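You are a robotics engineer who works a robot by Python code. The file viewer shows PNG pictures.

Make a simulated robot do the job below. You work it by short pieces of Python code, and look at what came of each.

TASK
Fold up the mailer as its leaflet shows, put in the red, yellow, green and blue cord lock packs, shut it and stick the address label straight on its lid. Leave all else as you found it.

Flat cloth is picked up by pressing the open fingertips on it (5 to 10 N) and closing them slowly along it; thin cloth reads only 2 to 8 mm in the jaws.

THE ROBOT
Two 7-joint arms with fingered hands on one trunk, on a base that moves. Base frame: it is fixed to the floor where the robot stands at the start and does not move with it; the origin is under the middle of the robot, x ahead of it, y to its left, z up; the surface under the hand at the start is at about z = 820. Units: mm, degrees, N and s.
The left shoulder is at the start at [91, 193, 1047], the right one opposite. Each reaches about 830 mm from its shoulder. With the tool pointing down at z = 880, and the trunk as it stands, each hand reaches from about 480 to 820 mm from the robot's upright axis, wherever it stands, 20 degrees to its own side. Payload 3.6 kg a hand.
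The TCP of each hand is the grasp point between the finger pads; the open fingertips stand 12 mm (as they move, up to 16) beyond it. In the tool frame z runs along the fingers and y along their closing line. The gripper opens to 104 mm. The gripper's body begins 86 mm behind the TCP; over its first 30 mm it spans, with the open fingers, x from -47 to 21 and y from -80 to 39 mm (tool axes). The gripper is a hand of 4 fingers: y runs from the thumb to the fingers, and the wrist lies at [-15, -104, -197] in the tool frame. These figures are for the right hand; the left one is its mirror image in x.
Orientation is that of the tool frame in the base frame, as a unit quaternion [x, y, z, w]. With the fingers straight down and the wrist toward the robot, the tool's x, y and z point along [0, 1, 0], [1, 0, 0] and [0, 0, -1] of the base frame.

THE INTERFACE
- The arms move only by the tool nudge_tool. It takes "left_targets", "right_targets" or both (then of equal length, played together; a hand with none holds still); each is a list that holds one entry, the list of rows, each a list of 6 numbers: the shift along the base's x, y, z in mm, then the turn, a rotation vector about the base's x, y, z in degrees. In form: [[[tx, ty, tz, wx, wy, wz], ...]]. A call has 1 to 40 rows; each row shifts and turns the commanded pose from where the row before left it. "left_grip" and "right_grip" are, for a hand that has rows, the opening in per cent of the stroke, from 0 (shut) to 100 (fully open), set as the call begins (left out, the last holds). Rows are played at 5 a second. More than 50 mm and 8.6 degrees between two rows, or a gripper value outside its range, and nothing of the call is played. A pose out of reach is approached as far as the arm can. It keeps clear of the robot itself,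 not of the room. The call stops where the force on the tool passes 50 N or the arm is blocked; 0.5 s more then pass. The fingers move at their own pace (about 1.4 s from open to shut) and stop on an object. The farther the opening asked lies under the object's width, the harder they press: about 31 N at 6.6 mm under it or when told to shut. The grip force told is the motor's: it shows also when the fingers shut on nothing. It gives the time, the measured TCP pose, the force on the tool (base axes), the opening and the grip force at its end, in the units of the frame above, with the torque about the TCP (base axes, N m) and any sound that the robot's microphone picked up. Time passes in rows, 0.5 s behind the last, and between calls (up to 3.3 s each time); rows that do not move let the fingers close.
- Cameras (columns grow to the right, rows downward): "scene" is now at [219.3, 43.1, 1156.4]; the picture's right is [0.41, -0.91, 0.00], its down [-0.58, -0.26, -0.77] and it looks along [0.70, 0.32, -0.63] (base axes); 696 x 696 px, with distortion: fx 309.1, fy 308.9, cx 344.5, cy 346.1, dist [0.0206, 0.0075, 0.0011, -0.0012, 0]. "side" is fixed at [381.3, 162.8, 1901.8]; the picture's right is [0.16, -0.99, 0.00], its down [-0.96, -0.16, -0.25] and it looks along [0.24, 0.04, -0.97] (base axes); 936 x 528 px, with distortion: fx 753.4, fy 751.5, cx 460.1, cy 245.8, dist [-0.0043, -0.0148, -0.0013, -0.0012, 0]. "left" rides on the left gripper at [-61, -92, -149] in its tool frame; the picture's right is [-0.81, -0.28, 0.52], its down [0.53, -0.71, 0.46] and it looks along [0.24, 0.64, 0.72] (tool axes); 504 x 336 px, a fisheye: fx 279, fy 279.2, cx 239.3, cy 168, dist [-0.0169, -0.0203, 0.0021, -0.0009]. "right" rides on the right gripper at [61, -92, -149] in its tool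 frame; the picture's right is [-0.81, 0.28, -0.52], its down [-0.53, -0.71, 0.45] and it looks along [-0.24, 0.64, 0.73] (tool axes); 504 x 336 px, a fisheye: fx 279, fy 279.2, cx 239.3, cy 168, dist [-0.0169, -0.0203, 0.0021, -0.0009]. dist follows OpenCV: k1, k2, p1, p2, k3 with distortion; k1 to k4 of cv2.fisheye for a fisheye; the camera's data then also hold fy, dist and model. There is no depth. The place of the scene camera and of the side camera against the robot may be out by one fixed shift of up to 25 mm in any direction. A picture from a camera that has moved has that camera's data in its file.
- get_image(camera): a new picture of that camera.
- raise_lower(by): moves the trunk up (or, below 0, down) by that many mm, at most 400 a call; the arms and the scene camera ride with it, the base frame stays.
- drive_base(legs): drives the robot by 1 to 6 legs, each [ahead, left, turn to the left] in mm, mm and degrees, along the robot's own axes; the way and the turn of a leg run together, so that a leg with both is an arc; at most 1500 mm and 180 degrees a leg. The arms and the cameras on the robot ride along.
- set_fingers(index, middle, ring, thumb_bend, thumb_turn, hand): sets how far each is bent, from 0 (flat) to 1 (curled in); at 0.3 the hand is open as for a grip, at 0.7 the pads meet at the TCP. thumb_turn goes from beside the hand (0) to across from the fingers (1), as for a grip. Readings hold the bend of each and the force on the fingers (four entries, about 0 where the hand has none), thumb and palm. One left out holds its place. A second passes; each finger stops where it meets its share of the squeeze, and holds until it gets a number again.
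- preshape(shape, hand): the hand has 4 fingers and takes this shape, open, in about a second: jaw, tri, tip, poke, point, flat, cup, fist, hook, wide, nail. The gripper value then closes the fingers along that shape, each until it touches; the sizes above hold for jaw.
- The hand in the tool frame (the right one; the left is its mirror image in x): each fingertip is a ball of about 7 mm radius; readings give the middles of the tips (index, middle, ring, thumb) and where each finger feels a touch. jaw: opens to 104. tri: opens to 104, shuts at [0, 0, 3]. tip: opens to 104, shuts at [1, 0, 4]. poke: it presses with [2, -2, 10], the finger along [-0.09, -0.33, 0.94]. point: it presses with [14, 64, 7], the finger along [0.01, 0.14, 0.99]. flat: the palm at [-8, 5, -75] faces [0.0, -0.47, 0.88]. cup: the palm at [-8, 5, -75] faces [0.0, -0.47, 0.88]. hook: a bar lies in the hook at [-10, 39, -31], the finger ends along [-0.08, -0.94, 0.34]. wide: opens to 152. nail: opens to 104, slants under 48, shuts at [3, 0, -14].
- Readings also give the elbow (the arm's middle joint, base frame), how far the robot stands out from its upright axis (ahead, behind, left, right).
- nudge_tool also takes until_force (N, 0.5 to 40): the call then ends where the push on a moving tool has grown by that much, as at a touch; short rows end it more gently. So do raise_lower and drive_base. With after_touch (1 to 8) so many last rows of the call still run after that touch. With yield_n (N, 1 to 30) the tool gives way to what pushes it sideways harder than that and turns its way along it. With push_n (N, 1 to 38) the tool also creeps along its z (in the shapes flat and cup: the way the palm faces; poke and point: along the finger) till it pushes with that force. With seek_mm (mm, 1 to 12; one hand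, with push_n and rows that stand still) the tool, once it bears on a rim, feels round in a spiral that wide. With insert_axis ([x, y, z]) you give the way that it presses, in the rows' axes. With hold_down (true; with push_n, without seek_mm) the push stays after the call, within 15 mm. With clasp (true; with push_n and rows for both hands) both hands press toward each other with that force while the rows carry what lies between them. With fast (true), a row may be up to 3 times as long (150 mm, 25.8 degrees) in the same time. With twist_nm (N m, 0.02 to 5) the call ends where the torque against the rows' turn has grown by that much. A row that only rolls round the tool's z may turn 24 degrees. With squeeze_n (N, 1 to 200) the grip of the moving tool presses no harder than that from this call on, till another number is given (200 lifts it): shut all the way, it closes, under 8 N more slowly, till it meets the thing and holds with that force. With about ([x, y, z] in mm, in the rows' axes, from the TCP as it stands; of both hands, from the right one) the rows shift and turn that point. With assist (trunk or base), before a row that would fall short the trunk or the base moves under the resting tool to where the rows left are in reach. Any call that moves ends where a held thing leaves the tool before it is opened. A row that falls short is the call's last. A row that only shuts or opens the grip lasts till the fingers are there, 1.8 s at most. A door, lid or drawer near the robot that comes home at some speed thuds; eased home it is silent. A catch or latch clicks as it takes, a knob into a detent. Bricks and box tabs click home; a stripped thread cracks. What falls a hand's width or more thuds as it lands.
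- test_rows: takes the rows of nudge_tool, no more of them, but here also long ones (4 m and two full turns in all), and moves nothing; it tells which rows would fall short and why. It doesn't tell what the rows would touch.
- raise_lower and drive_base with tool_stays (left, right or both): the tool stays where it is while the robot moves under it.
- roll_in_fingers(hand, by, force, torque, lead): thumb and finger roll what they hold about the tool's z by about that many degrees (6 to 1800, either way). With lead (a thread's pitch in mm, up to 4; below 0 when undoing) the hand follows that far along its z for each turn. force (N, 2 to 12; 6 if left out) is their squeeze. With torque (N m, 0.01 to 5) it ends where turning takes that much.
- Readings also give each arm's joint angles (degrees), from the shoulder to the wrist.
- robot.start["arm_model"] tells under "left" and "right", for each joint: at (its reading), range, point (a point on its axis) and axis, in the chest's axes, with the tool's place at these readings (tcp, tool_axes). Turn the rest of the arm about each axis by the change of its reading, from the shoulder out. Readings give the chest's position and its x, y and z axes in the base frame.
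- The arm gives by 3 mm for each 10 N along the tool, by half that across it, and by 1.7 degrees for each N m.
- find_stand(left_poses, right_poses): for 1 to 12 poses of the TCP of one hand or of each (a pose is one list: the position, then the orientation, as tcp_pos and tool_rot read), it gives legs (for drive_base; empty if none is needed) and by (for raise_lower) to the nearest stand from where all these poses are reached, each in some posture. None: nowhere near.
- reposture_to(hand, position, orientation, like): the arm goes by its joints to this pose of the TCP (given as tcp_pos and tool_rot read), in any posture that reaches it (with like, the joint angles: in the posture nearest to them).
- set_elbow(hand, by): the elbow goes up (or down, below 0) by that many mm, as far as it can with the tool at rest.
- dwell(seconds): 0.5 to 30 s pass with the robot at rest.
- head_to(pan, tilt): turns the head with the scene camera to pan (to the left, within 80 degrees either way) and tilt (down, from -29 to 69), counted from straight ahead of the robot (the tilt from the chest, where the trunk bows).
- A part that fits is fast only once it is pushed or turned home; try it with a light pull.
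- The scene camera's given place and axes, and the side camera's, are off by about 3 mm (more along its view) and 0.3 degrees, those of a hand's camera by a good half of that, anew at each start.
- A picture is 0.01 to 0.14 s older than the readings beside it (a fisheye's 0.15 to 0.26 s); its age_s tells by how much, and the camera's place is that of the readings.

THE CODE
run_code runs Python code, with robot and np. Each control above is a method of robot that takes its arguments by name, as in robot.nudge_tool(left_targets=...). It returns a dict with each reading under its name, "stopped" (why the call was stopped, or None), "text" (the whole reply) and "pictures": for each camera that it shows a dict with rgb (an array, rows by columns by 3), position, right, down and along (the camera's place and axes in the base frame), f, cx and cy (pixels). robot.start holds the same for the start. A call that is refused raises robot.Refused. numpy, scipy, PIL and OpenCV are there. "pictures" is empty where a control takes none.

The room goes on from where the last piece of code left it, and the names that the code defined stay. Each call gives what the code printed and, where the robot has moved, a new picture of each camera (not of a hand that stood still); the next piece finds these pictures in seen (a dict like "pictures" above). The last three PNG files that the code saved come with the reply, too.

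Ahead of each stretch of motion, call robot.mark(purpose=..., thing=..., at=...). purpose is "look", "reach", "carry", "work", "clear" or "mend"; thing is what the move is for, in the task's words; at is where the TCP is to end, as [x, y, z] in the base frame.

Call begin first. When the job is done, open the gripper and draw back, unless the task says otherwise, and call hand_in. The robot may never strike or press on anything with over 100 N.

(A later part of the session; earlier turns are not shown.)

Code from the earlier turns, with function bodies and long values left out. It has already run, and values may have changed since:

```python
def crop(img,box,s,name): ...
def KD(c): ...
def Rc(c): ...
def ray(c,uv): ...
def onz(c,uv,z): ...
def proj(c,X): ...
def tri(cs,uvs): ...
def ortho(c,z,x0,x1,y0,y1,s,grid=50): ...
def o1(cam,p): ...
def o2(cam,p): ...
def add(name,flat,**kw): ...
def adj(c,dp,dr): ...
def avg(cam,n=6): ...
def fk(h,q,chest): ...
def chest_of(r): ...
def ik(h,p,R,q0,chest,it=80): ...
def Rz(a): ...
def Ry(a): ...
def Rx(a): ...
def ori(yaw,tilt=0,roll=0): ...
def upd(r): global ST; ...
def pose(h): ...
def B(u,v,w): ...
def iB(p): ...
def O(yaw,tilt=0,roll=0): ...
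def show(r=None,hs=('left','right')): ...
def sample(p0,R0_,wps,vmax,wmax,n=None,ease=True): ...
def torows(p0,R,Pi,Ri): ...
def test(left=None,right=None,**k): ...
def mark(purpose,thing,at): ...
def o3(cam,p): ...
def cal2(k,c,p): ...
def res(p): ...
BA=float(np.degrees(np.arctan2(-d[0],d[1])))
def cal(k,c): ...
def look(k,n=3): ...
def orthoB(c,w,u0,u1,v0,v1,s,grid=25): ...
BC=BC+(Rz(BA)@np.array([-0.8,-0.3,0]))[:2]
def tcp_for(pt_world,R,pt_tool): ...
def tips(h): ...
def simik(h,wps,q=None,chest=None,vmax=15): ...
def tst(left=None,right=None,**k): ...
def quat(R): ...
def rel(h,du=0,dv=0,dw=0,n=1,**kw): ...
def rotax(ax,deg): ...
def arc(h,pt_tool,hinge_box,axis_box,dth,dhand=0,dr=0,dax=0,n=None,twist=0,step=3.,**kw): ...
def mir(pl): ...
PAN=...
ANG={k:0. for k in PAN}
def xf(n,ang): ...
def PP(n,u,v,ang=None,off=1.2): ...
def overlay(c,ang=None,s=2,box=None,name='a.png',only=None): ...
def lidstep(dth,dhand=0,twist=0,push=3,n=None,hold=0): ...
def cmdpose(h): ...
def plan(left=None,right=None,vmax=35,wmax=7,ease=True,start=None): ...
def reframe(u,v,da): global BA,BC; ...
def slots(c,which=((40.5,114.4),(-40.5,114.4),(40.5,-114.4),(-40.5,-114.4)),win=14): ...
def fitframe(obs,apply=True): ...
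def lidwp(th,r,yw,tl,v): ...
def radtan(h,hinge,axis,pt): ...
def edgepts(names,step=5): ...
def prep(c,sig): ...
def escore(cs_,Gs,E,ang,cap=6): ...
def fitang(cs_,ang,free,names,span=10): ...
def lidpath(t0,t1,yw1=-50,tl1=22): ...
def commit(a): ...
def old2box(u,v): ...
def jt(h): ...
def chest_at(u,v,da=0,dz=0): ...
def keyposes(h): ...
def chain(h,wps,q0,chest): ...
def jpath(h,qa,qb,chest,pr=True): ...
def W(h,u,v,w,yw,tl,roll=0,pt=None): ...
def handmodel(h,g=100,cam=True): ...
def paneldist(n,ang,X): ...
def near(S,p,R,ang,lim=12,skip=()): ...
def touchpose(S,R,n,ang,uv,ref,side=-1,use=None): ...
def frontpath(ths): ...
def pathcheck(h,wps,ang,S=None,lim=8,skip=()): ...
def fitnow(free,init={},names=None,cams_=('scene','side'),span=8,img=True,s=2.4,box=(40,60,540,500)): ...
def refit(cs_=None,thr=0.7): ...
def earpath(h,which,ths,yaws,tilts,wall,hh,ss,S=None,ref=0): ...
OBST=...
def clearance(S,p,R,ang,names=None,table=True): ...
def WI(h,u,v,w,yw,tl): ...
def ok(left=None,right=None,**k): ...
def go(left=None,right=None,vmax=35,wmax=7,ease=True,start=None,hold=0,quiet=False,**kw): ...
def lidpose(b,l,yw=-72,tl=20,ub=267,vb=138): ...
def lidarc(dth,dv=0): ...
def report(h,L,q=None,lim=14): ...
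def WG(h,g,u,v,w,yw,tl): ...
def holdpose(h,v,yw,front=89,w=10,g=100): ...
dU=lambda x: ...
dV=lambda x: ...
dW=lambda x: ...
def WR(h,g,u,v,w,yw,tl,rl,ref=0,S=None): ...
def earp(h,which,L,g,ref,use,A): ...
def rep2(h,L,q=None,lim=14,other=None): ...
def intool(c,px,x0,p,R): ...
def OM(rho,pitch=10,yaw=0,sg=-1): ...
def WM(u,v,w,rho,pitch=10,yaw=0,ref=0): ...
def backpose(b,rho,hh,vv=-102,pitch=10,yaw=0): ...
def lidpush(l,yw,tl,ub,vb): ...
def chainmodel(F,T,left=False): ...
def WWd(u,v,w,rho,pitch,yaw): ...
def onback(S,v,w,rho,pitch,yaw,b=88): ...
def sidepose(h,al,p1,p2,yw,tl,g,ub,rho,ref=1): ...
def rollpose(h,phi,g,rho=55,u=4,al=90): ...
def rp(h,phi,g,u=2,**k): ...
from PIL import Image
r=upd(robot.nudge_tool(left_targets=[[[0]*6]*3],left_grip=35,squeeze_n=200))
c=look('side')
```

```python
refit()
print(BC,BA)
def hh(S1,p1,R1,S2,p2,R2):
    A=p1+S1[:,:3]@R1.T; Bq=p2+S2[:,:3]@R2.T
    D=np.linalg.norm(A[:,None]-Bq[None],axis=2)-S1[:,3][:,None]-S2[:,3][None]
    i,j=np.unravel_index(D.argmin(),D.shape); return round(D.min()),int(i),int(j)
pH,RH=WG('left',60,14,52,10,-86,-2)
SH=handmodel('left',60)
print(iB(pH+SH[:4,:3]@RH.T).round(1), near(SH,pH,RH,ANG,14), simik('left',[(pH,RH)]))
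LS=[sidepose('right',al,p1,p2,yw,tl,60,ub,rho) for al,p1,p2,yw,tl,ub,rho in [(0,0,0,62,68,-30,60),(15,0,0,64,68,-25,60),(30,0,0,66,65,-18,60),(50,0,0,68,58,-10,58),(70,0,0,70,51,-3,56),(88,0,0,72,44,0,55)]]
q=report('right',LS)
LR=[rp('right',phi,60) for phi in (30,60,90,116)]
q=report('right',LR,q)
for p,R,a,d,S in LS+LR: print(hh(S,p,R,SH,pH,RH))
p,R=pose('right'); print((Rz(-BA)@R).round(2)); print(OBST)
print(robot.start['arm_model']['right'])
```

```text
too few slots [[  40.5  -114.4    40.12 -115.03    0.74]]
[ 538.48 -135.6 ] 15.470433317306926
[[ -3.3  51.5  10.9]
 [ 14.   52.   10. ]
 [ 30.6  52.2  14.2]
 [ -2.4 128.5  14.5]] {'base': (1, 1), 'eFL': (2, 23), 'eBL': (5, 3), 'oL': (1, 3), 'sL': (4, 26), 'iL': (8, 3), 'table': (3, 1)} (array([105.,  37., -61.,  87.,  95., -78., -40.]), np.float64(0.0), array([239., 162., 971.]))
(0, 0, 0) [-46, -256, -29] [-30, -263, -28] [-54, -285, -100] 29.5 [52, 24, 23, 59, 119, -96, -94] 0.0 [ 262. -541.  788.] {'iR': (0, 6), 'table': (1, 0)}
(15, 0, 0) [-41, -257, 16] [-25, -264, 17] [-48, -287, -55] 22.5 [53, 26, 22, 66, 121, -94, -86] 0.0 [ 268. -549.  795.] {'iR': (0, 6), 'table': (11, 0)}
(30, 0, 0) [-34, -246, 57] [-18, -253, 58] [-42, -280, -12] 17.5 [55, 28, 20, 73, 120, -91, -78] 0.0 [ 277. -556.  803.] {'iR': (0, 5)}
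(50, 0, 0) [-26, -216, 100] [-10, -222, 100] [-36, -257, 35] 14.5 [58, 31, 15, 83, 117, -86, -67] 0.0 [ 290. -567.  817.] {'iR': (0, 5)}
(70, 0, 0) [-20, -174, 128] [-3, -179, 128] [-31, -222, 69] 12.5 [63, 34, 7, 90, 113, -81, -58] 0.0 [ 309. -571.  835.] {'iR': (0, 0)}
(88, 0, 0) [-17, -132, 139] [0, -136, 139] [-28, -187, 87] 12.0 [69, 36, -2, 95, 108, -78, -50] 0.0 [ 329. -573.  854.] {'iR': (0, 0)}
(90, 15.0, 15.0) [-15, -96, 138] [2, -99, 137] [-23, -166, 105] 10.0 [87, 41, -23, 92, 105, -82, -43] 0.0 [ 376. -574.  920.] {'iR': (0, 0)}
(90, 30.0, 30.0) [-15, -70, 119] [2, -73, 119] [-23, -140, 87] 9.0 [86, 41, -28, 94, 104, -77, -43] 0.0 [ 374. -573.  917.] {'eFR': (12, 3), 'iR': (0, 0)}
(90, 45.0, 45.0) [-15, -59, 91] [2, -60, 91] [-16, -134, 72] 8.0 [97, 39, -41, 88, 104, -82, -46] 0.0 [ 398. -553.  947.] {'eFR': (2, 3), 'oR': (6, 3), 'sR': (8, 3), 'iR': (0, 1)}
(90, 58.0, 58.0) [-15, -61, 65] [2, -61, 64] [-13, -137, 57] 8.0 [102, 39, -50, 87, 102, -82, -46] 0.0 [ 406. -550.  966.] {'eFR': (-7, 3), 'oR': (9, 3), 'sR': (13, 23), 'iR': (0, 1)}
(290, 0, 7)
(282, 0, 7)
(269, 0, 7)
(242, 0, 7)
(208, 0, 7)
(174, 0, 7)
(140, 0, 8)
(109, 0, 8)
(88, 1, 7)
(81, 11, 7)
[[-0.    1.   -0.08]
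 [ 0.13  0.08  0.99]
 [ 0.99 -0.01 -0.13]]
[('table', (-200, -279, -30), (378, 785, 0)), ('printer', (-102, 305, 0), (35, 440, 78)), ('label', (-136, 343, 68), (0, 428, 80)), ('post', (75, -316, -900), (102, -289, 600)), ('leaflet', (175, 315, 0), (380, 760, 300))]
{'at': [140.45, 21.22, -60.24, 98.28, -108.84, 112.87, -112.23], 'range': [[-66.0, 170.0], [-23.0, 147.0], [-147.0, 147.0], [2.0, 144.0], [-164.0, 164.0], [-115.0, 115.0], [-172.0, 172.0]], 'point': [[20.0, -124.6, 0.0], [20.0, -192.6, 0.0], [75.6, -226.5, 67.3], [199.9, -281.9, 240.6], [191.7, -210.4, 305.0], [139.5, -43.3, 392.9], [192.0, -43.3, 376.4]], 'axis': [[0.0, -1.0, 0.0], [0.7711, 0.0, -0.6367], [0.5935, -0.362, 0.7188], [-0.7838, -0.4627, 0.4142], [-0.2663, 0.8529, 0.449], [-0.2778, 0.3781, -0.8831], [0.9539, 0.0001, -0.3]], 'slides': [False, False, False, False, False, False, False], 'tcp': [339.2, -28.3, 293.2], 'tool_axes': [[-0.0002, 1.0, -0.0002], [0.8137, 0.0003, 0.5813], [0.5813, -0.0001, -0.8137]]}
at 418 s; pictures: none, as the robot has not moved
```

```python
p0,R0_=WG('left',60,14,53,16,-86,-2)
mark('work','mailer (hold it down)',p0-np.array([0,0,8]))
r=go(left=[(p0,R0_)],vmax=9,wmax=3,left_grip=60)
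r=rel('left',dw=-15,n=5,until_force=9)
r=upd(robot.nudge_tool(left_targets=[[[0]*6]*4],push_n=20,hold_down=True)); show(r)
```

```text
t 419.1 stopped: None
left tcp [515.4 -48.3 841.4] box [ 1.  90.3 21.4] F [-0.7  2.9  1.9] w 61.2 jaw ff [0.0, 0.1, 0.0, 0.0, 3.0, 0.0]
   tips(box) [[-2.5, 51.7, 16.1], [14.5, 53.1, 16.4], [31.0, 52.7, 20.4], [-2.4, 130.4, 18.8]] q [103.0, 36.0, -56.0, 87.0, 93.0, -81.0, -40.0] elb [241. 158. 960.]
  > left_touch: [-, -, -, [-3.0, -32.4, -53.8]]
  > right_still pressing with: 9
  > right_touch: [[6.7, 75.4, -22.6], -, [-34.9, 72.4, -47.2], [0.1, -79.3, -10.3]]
  > left joints allow a turn about the tool's z of: [120.0, -210.0]
t 420.6 stopped: stopped in row 5 (left hand): the force on the tool changed by as much as was asked; the commanded pose now lies on the row's line, as far along as the tool got
left tcp [518.  -48.2 835.8] box [ 3.6 89.7 15.8] F [0.1 4.4 4.4] w 61.4 jaw ff [0.6, 0.0, 0.3, 0.0, 6.7, 0.1]
   tips(box) [[0.1, 51.1, 10.6], [17.0, 52.5, 10.9], [33.6, 52.1, 14.9], [1.2, 128.3, 14.1]] q [102.0, 36.0, -56.0, 87.0, 93.0, -80.0, -41.0] elb [238. 157. 958.]
  > left_touch: [[-7.1, 36.9, -28.1], -, -, [-6.4, -30.8, -62.0]]
  > right_still pressing with: 9
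  > right_touch: [[6.8, 75.6, -22.9], -, [-35.1, 71.8, -46.9], [0.6, -78.1, -10.7]]
  > left joints allow a turn about the tool's z of: [120.0, -210.0]
  > stopped in row 5 (left hand): the force on the tool changed by as much as was asked; the commanded pose now lies on the row's line, as far along as the tool got
t 421.9 stopped: None
left tcp [516.5 -47.1 834.5] box [ 2.4 91.2 14.5] F [-0.8  6.1 20.2] w 62.0 jaw ff [1.6, 2.7, 0.2, 0.1, 16.5, 0.0]
   tips(box) [[-1.1, 52.5, 9.4], [15.8, 53.9, 9.8], [32.4, 53.5, 13.9], [0.1, 129.7, 12.6]] q [102.0, 36.0, -56.0, 87.0, 93.0, -80.0, -41.0] elb [240. 159. 960.]
right tcp [ 568.5 -232.4  852.4] box [   3.1 -101.3   32.4] F [ 2.  -2.8  7.4] w 151.5 wide ff [2.1, 0.1, 2.1, 0.0, 2.0, 3.3]
   tips(box) [[86.8, -107.7, 39.1], [87.1, -110.0, 22.1], [87.3, -115.7, 6.8], [-79.4, -123.0, 34.9]] q [61.0, 46.0, -31.0, 94.0, 124.0, -36.0, 13.0] elb [ 295. -615.  857.]
  > left_mean force: [-1.57, 5.85, 15.29]
  > left_still pressing with: 20
  > left_touch: [[-10.1, 40.7, 11.5], [7.5, 37.3, 11.7], -, [-7.7, -31.0, -61.9]]
  > right_mean force: [2.21, -2.71, 8.14]
  > right_still pressing with: 9
  > right_touch: [[6.7, 75.2, -23.7], -, [-34.8, 72.4, -46.2], [0.3, -77.9, -11.8]]
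  > left joints allow a turn about the tool's z of: [120.0, -220.0]
at 422 s; pictures: scene, left, side
```

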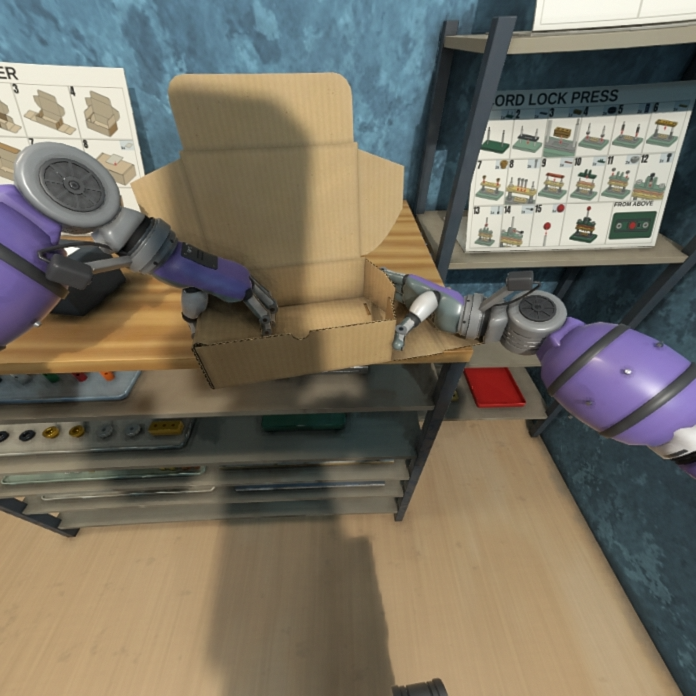

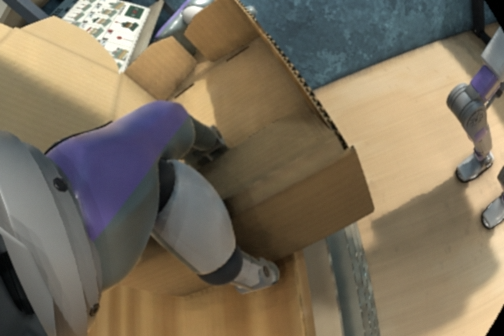

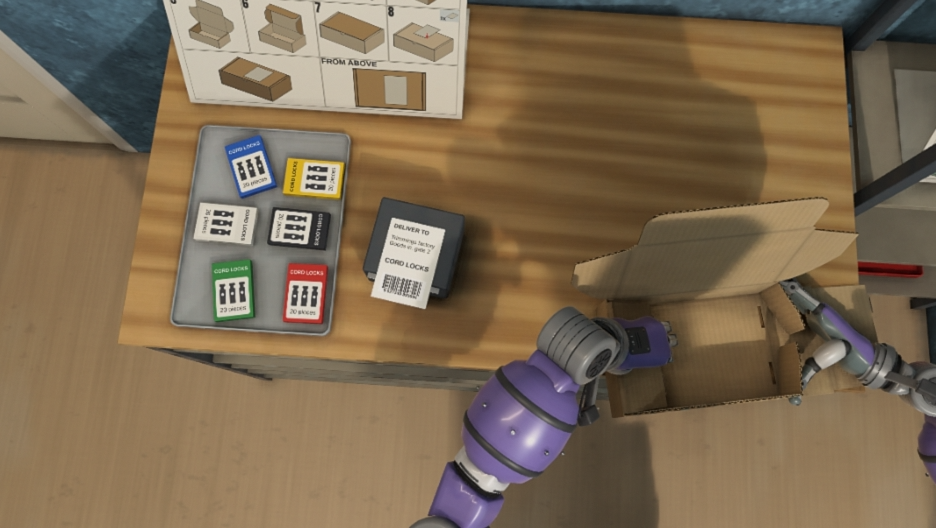

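```python
cs=fitnow(['oL','sL','iL','front','back'],{'sL':60,'iL':60,'oL':90},cams_=('scene','side','left'),span=14)
c=look('side')
Image.fromarray(c['rgb']).crop((570,280,720,430)).resize((1050,1050),Image.LANCZOS).save('b.png')
c=look('scene')
Image.fromarray(c['rgb']).crop((160,250,320,410)).resize((1120,1120),Image.LANCZOS).save('a.png')
```

```text
{'oL': 87.8, 'sL': 44.6, 'iL': 63.9, 'front': 89.7, 'back': 87.7} 1.591
at 422 s; pictures: c.png, b.png, a.png
```

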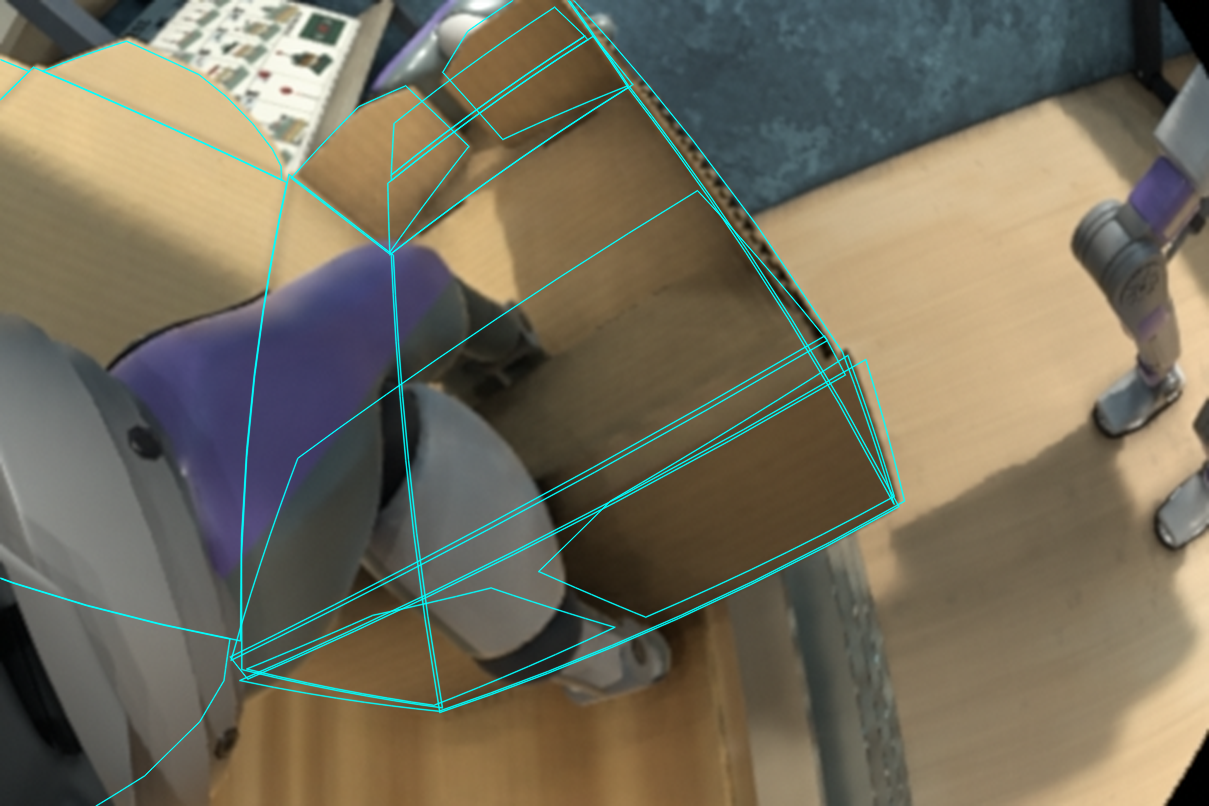

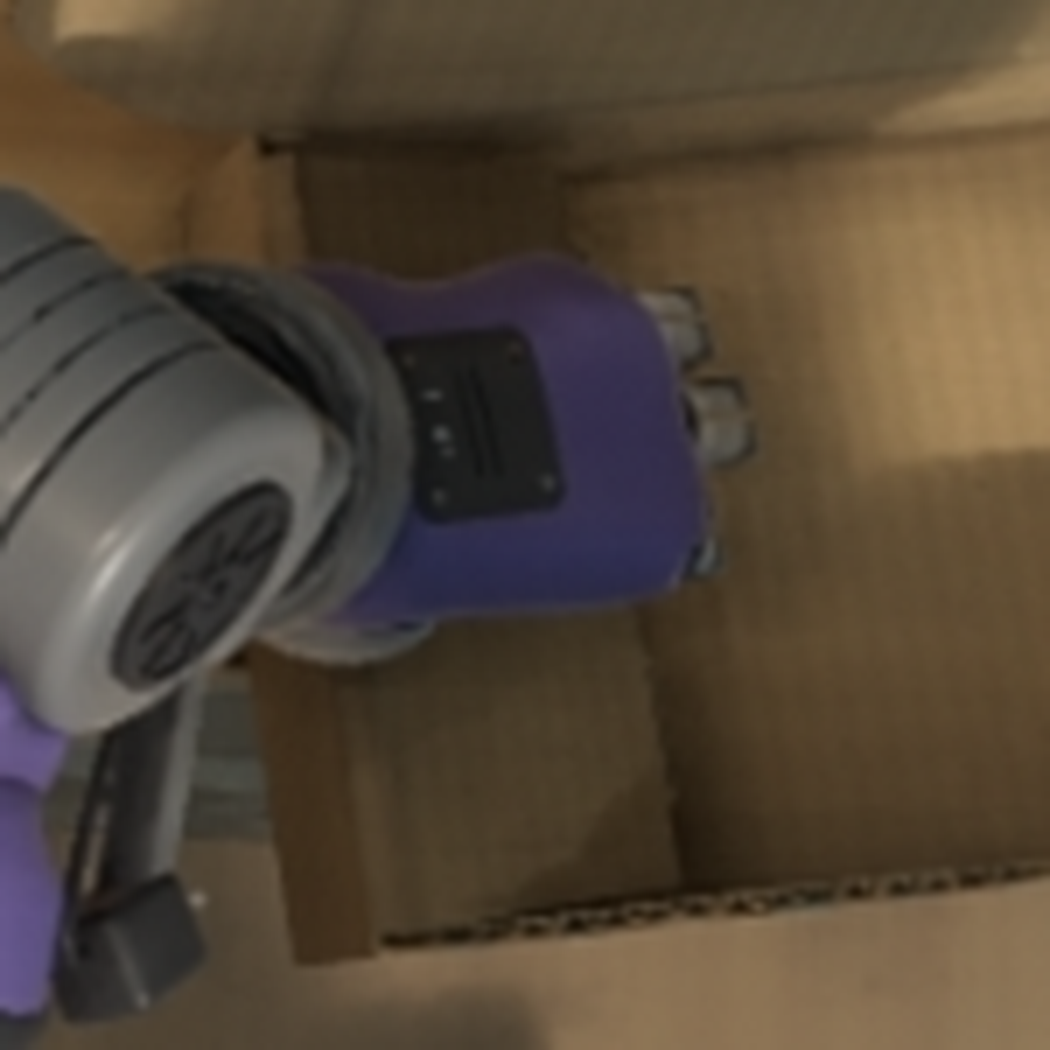

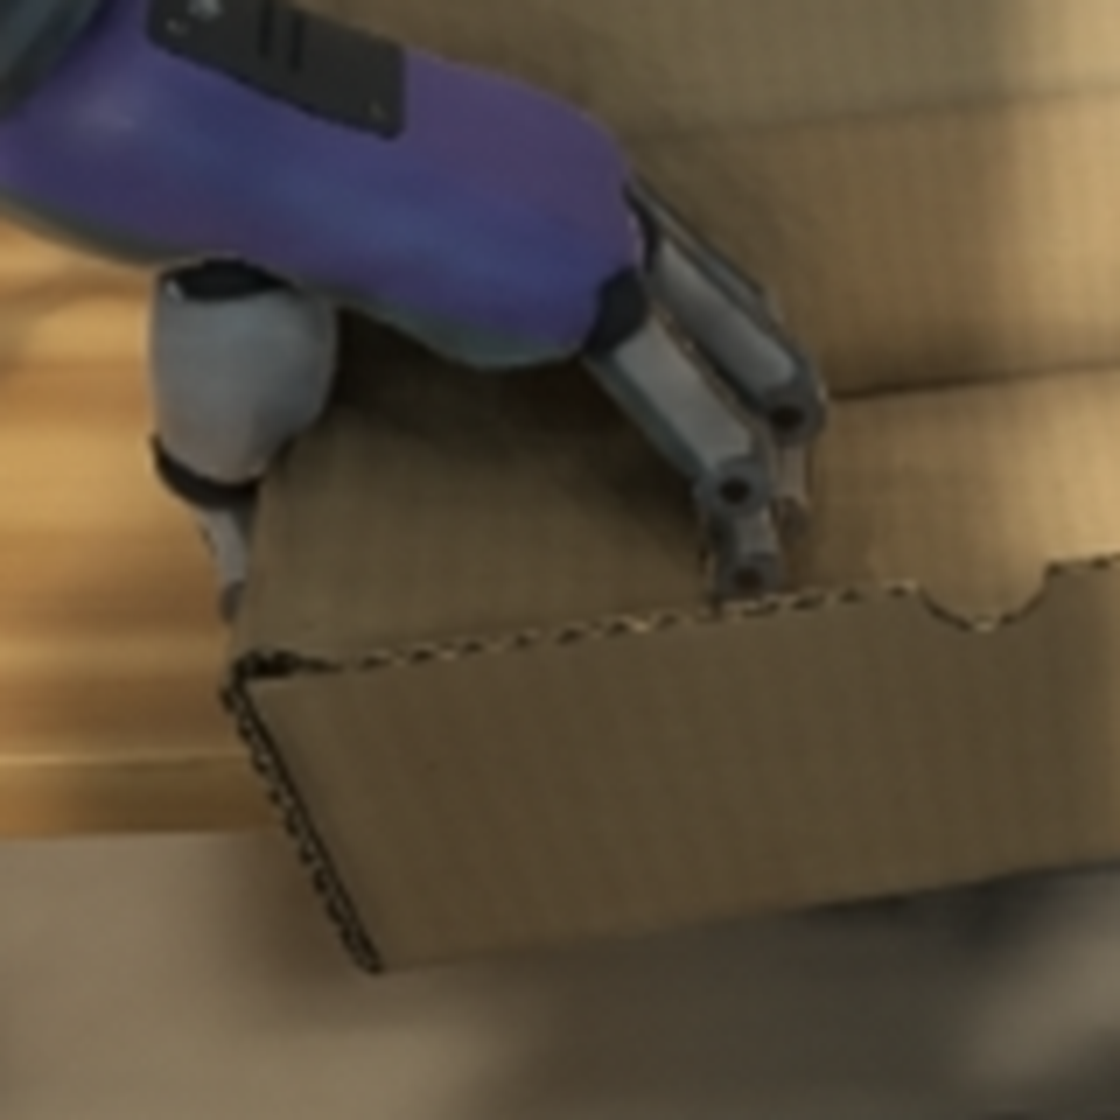

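```python
commit({**ANG,'oL':88,'sL':60,'iL':62})
p,R=pose('left')
w1=WG('left',100,12,30,36,-86,0); w2=WG('left',100,6,28,70,-86,4); w3=WG('left',100,3,36,98,-85,8)
mark('mend','left inner flap of the mailer',w3[0])
r=go(left=[w1,w2,w3],vmax=16,wmax=4,left_grip=100)
cs=fitnow(['oL','sL','iL'],{'sL':52,'iL':56,'oL':86},cams_=('scene','side','left'),span=14)
```

```text
t 424.0 stopped: None
left tcp [498.8 -47.8 908.8] box [-14.8  95.2  88.8] F [-0.2  0.1  0.6] w 95.2 jaw ff [0.0, 0.0, 0.1, 0.1, 0.8, 0.1]
   tips(box) [[-15.7, 36.4, 93.5], [0.8, 38.0, 91.7], [16.9, 39.5, 95.6], [-19.1, 150.2, 78.2]] q [103.0, 40.0, -48.0, 92.0, 101.0, -82.0, -37.0] elb [224. 179. 973.]
  > left_touch: [-, -, -, [-0.6, -50.6, 6.4]]
  > right_still pressing with: 9
  > right_touch: [[6.7, 74.0, -22.1], -, [-34.7, 72.5, -47.4], [0.1, -78.7, -12.2]]
  > left joints allow a turn about the tool's z of: [130.0, -220.0]
{'oL': 71.3, 'sL': 47.3, 'iL': 58.4} 1.731
at 426 s; pictures: scene, left, side, a.png, b.png, c.png
```

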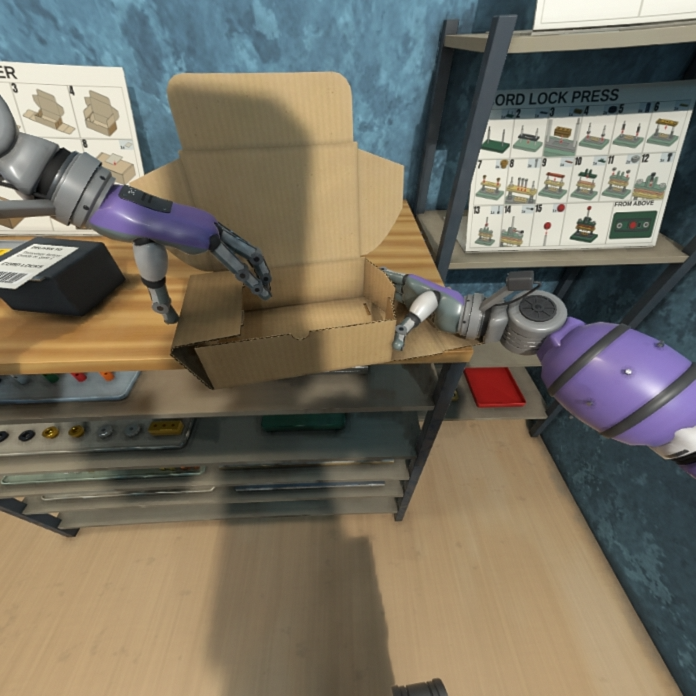

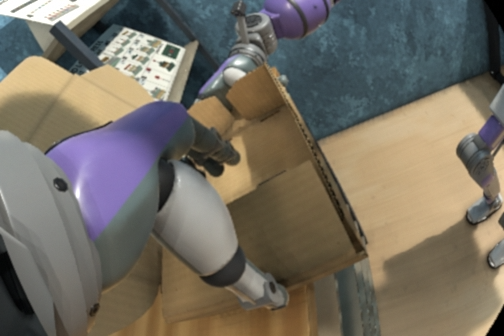

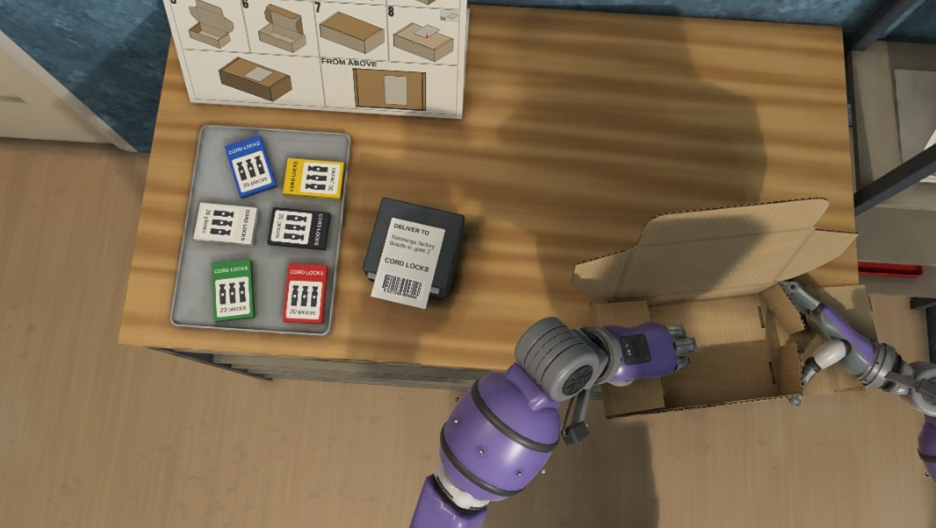

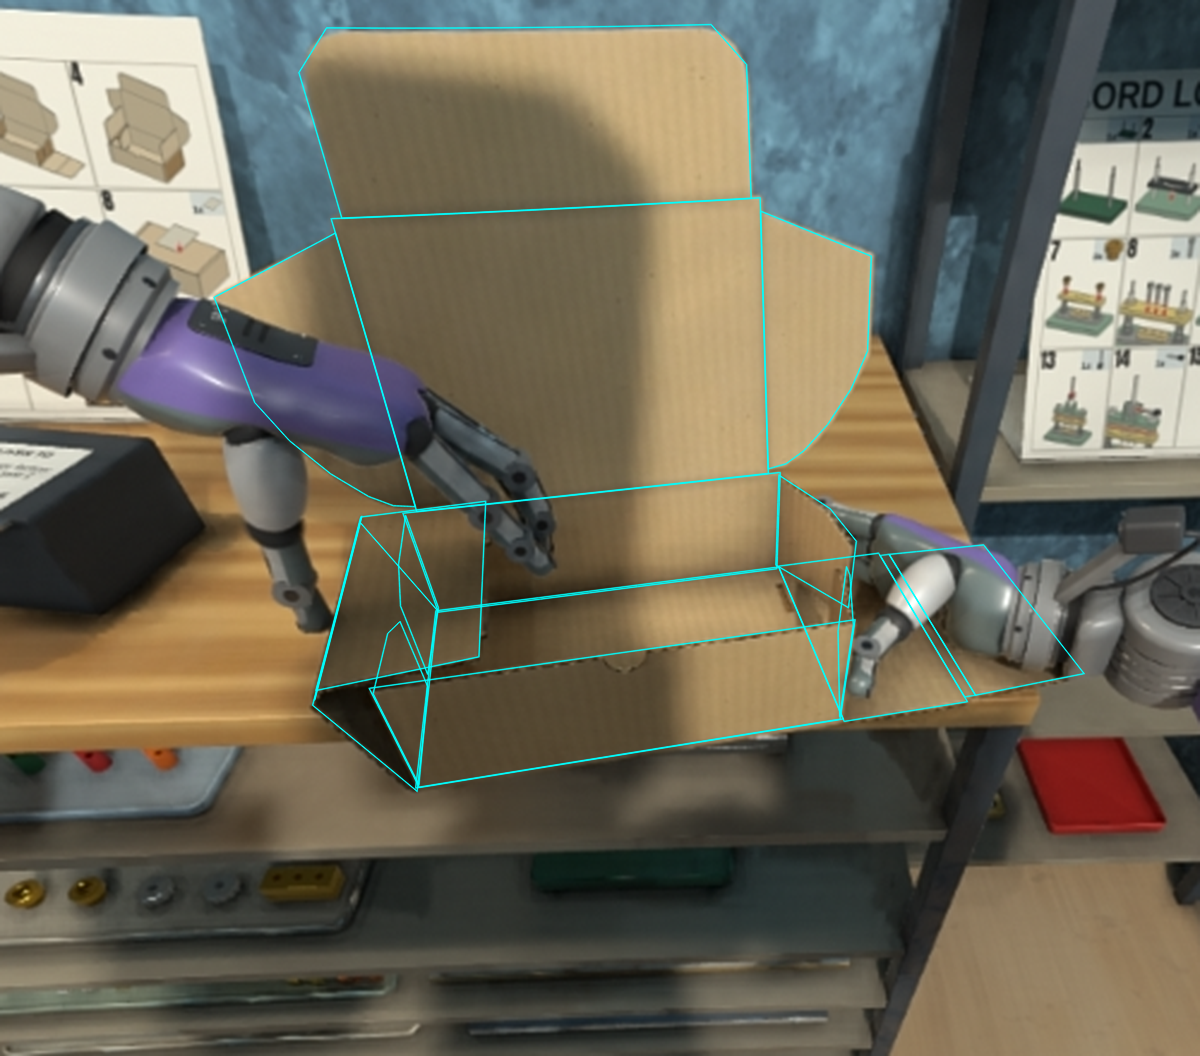

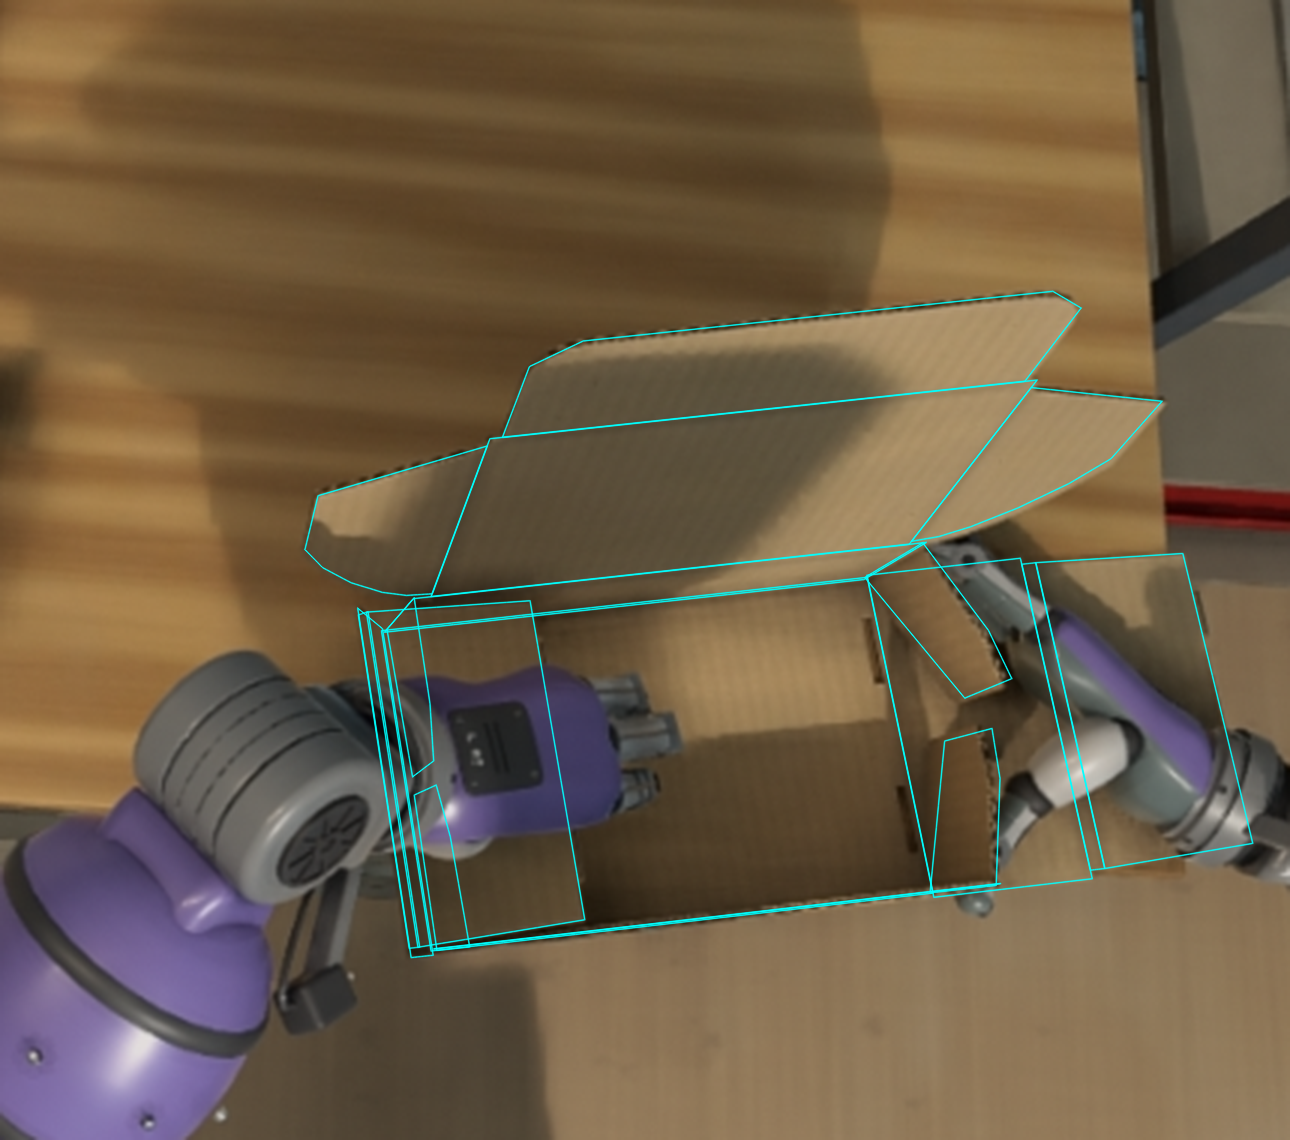

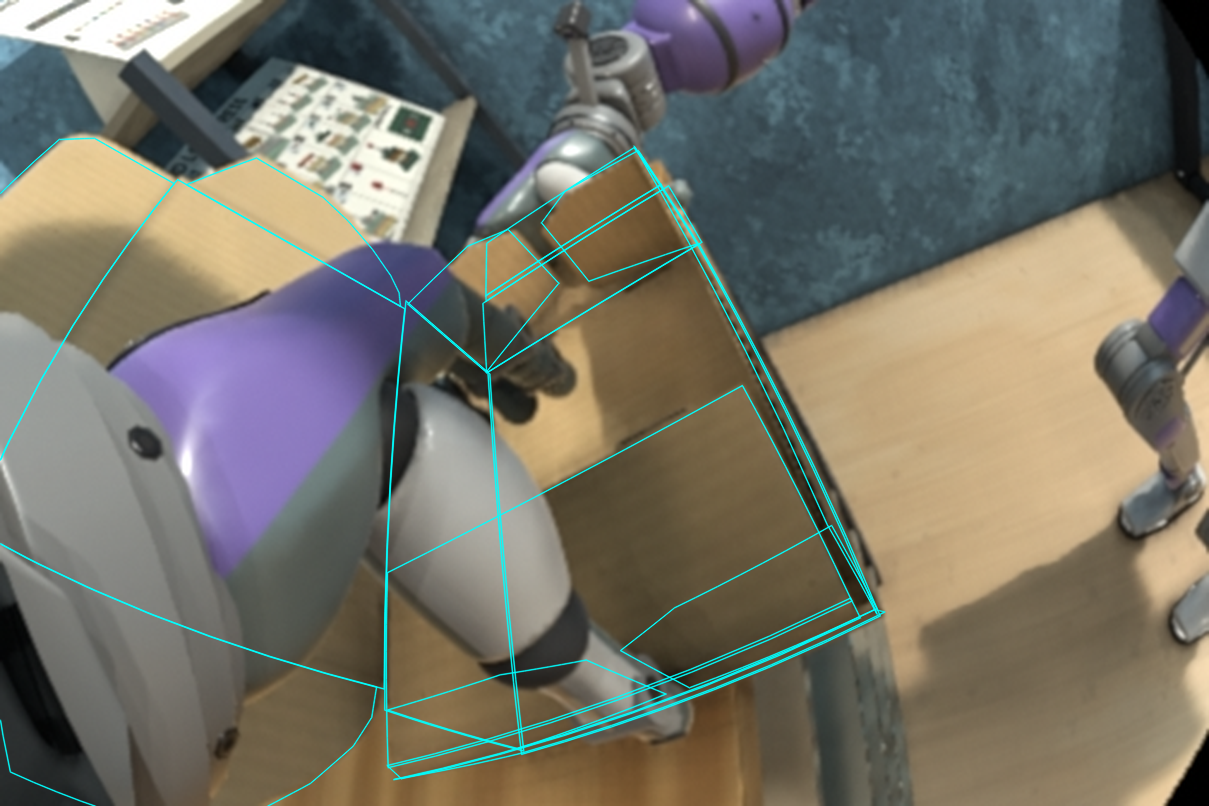

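```python
commit({**ANG,'oL':90,'sL':90,'iL':90})
L=[rp('left',phi,60) for phi in (92,105,116)]
mark('mend','left inner flap of the mailer',B(-9,116,28))
r=go(left=[(p,R) for p,R,*_ in L],vmax=10,wmax=4,left_grip=60)
if not r['stopped'] and np.linalg.norm(r['left_contact_force'])<5:
  for g,phis in [(48,(128,141)),(36,(150,157))]:
    L=[rp('left',phi,g) for phi in phis]
    r=go(left=[(p,R) for p,R,*_ in L],vmax=10,wmax=4,left_grip=g)
    if r['stopped'] or np.linalg.norm(r['left_contact_force'])>8: break
cs=fitnow(['oL','sL','iL'],{'sL':80,'iL':75,'oL':88},cams_=('scene','side','left'))
```

```text
t 428.2 stopped: None
left tcp [501.3 -44.5 882.7] box [-11.5  97.7  62.7] F [-0.3 -0.8  1.7] w 67.8 jaw ff [0.0, 0.6, 0.0, 0.1, 0.0, 0.0]
   tips(box) [[-15.2, 55.9, 64.9], [2.4, 60.2, 63.8], [18.2, 60.7, 67.7], [-14.6, 143.2, 54.7]] q [100.0, 40.0, -48.0, 91.0, 99.0, -81.0, -41.0] elb [220. 174. 960.]
  > left_touch: [-, [14.2, 38.2, 12.5], -, -]
  > right_still pressing with: 9
  > right_touch: [[6.7, 73.6, -24.7], -, [-36.2, 71.2, -48.1], [-0.5, -78.5, -10.9]]
  > left joints allow a turn about the tool's z of: [130.0, -220.0]
t 430.0 stopped: stopped in row 3 (left hand): the held thing left the tool; the commanded pose is now the measured one
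left tcp [501.4 -40.  868.4] box [-10.2 102.   48.4] F [-1.  -1.2  1. ] w 50.1 jaw ff [0.1, 0.7, 0.1, 0.0, 0.1, 0.0]
   tips(box) [[-14.6, 70.1, 45.5], [2.1, 69.7, 46.5], [18.9, 71.7, 50.6], [-11.3, 134.7, 43.8]] q [102.0, 39.0, -52.0, 90.0, 98.0, -82.0, -42.0] elb [224. 176. 966.]
  > left_touch: [-, [14.1, 30.2, 11.3], -, -]
  > right_still pressing with: 9
  > right_touch: [[6.9, 74.4, -24.0], -, [-36.1, 71.6, -47.2], [0.8, -79.3, -11.6]]
  > left joints allow a turn about the tool's z of: [130.0, -220.0]
  > stopped in row 3 (left hand): the held thing left the tool; the commanded pose is now the measured one
{'oL': 86.2, 'sL': 39.8, 'iL': 96.7} 1.651
at 430 s; pictures: scene, left, side, a.png, b.png, c.png
```

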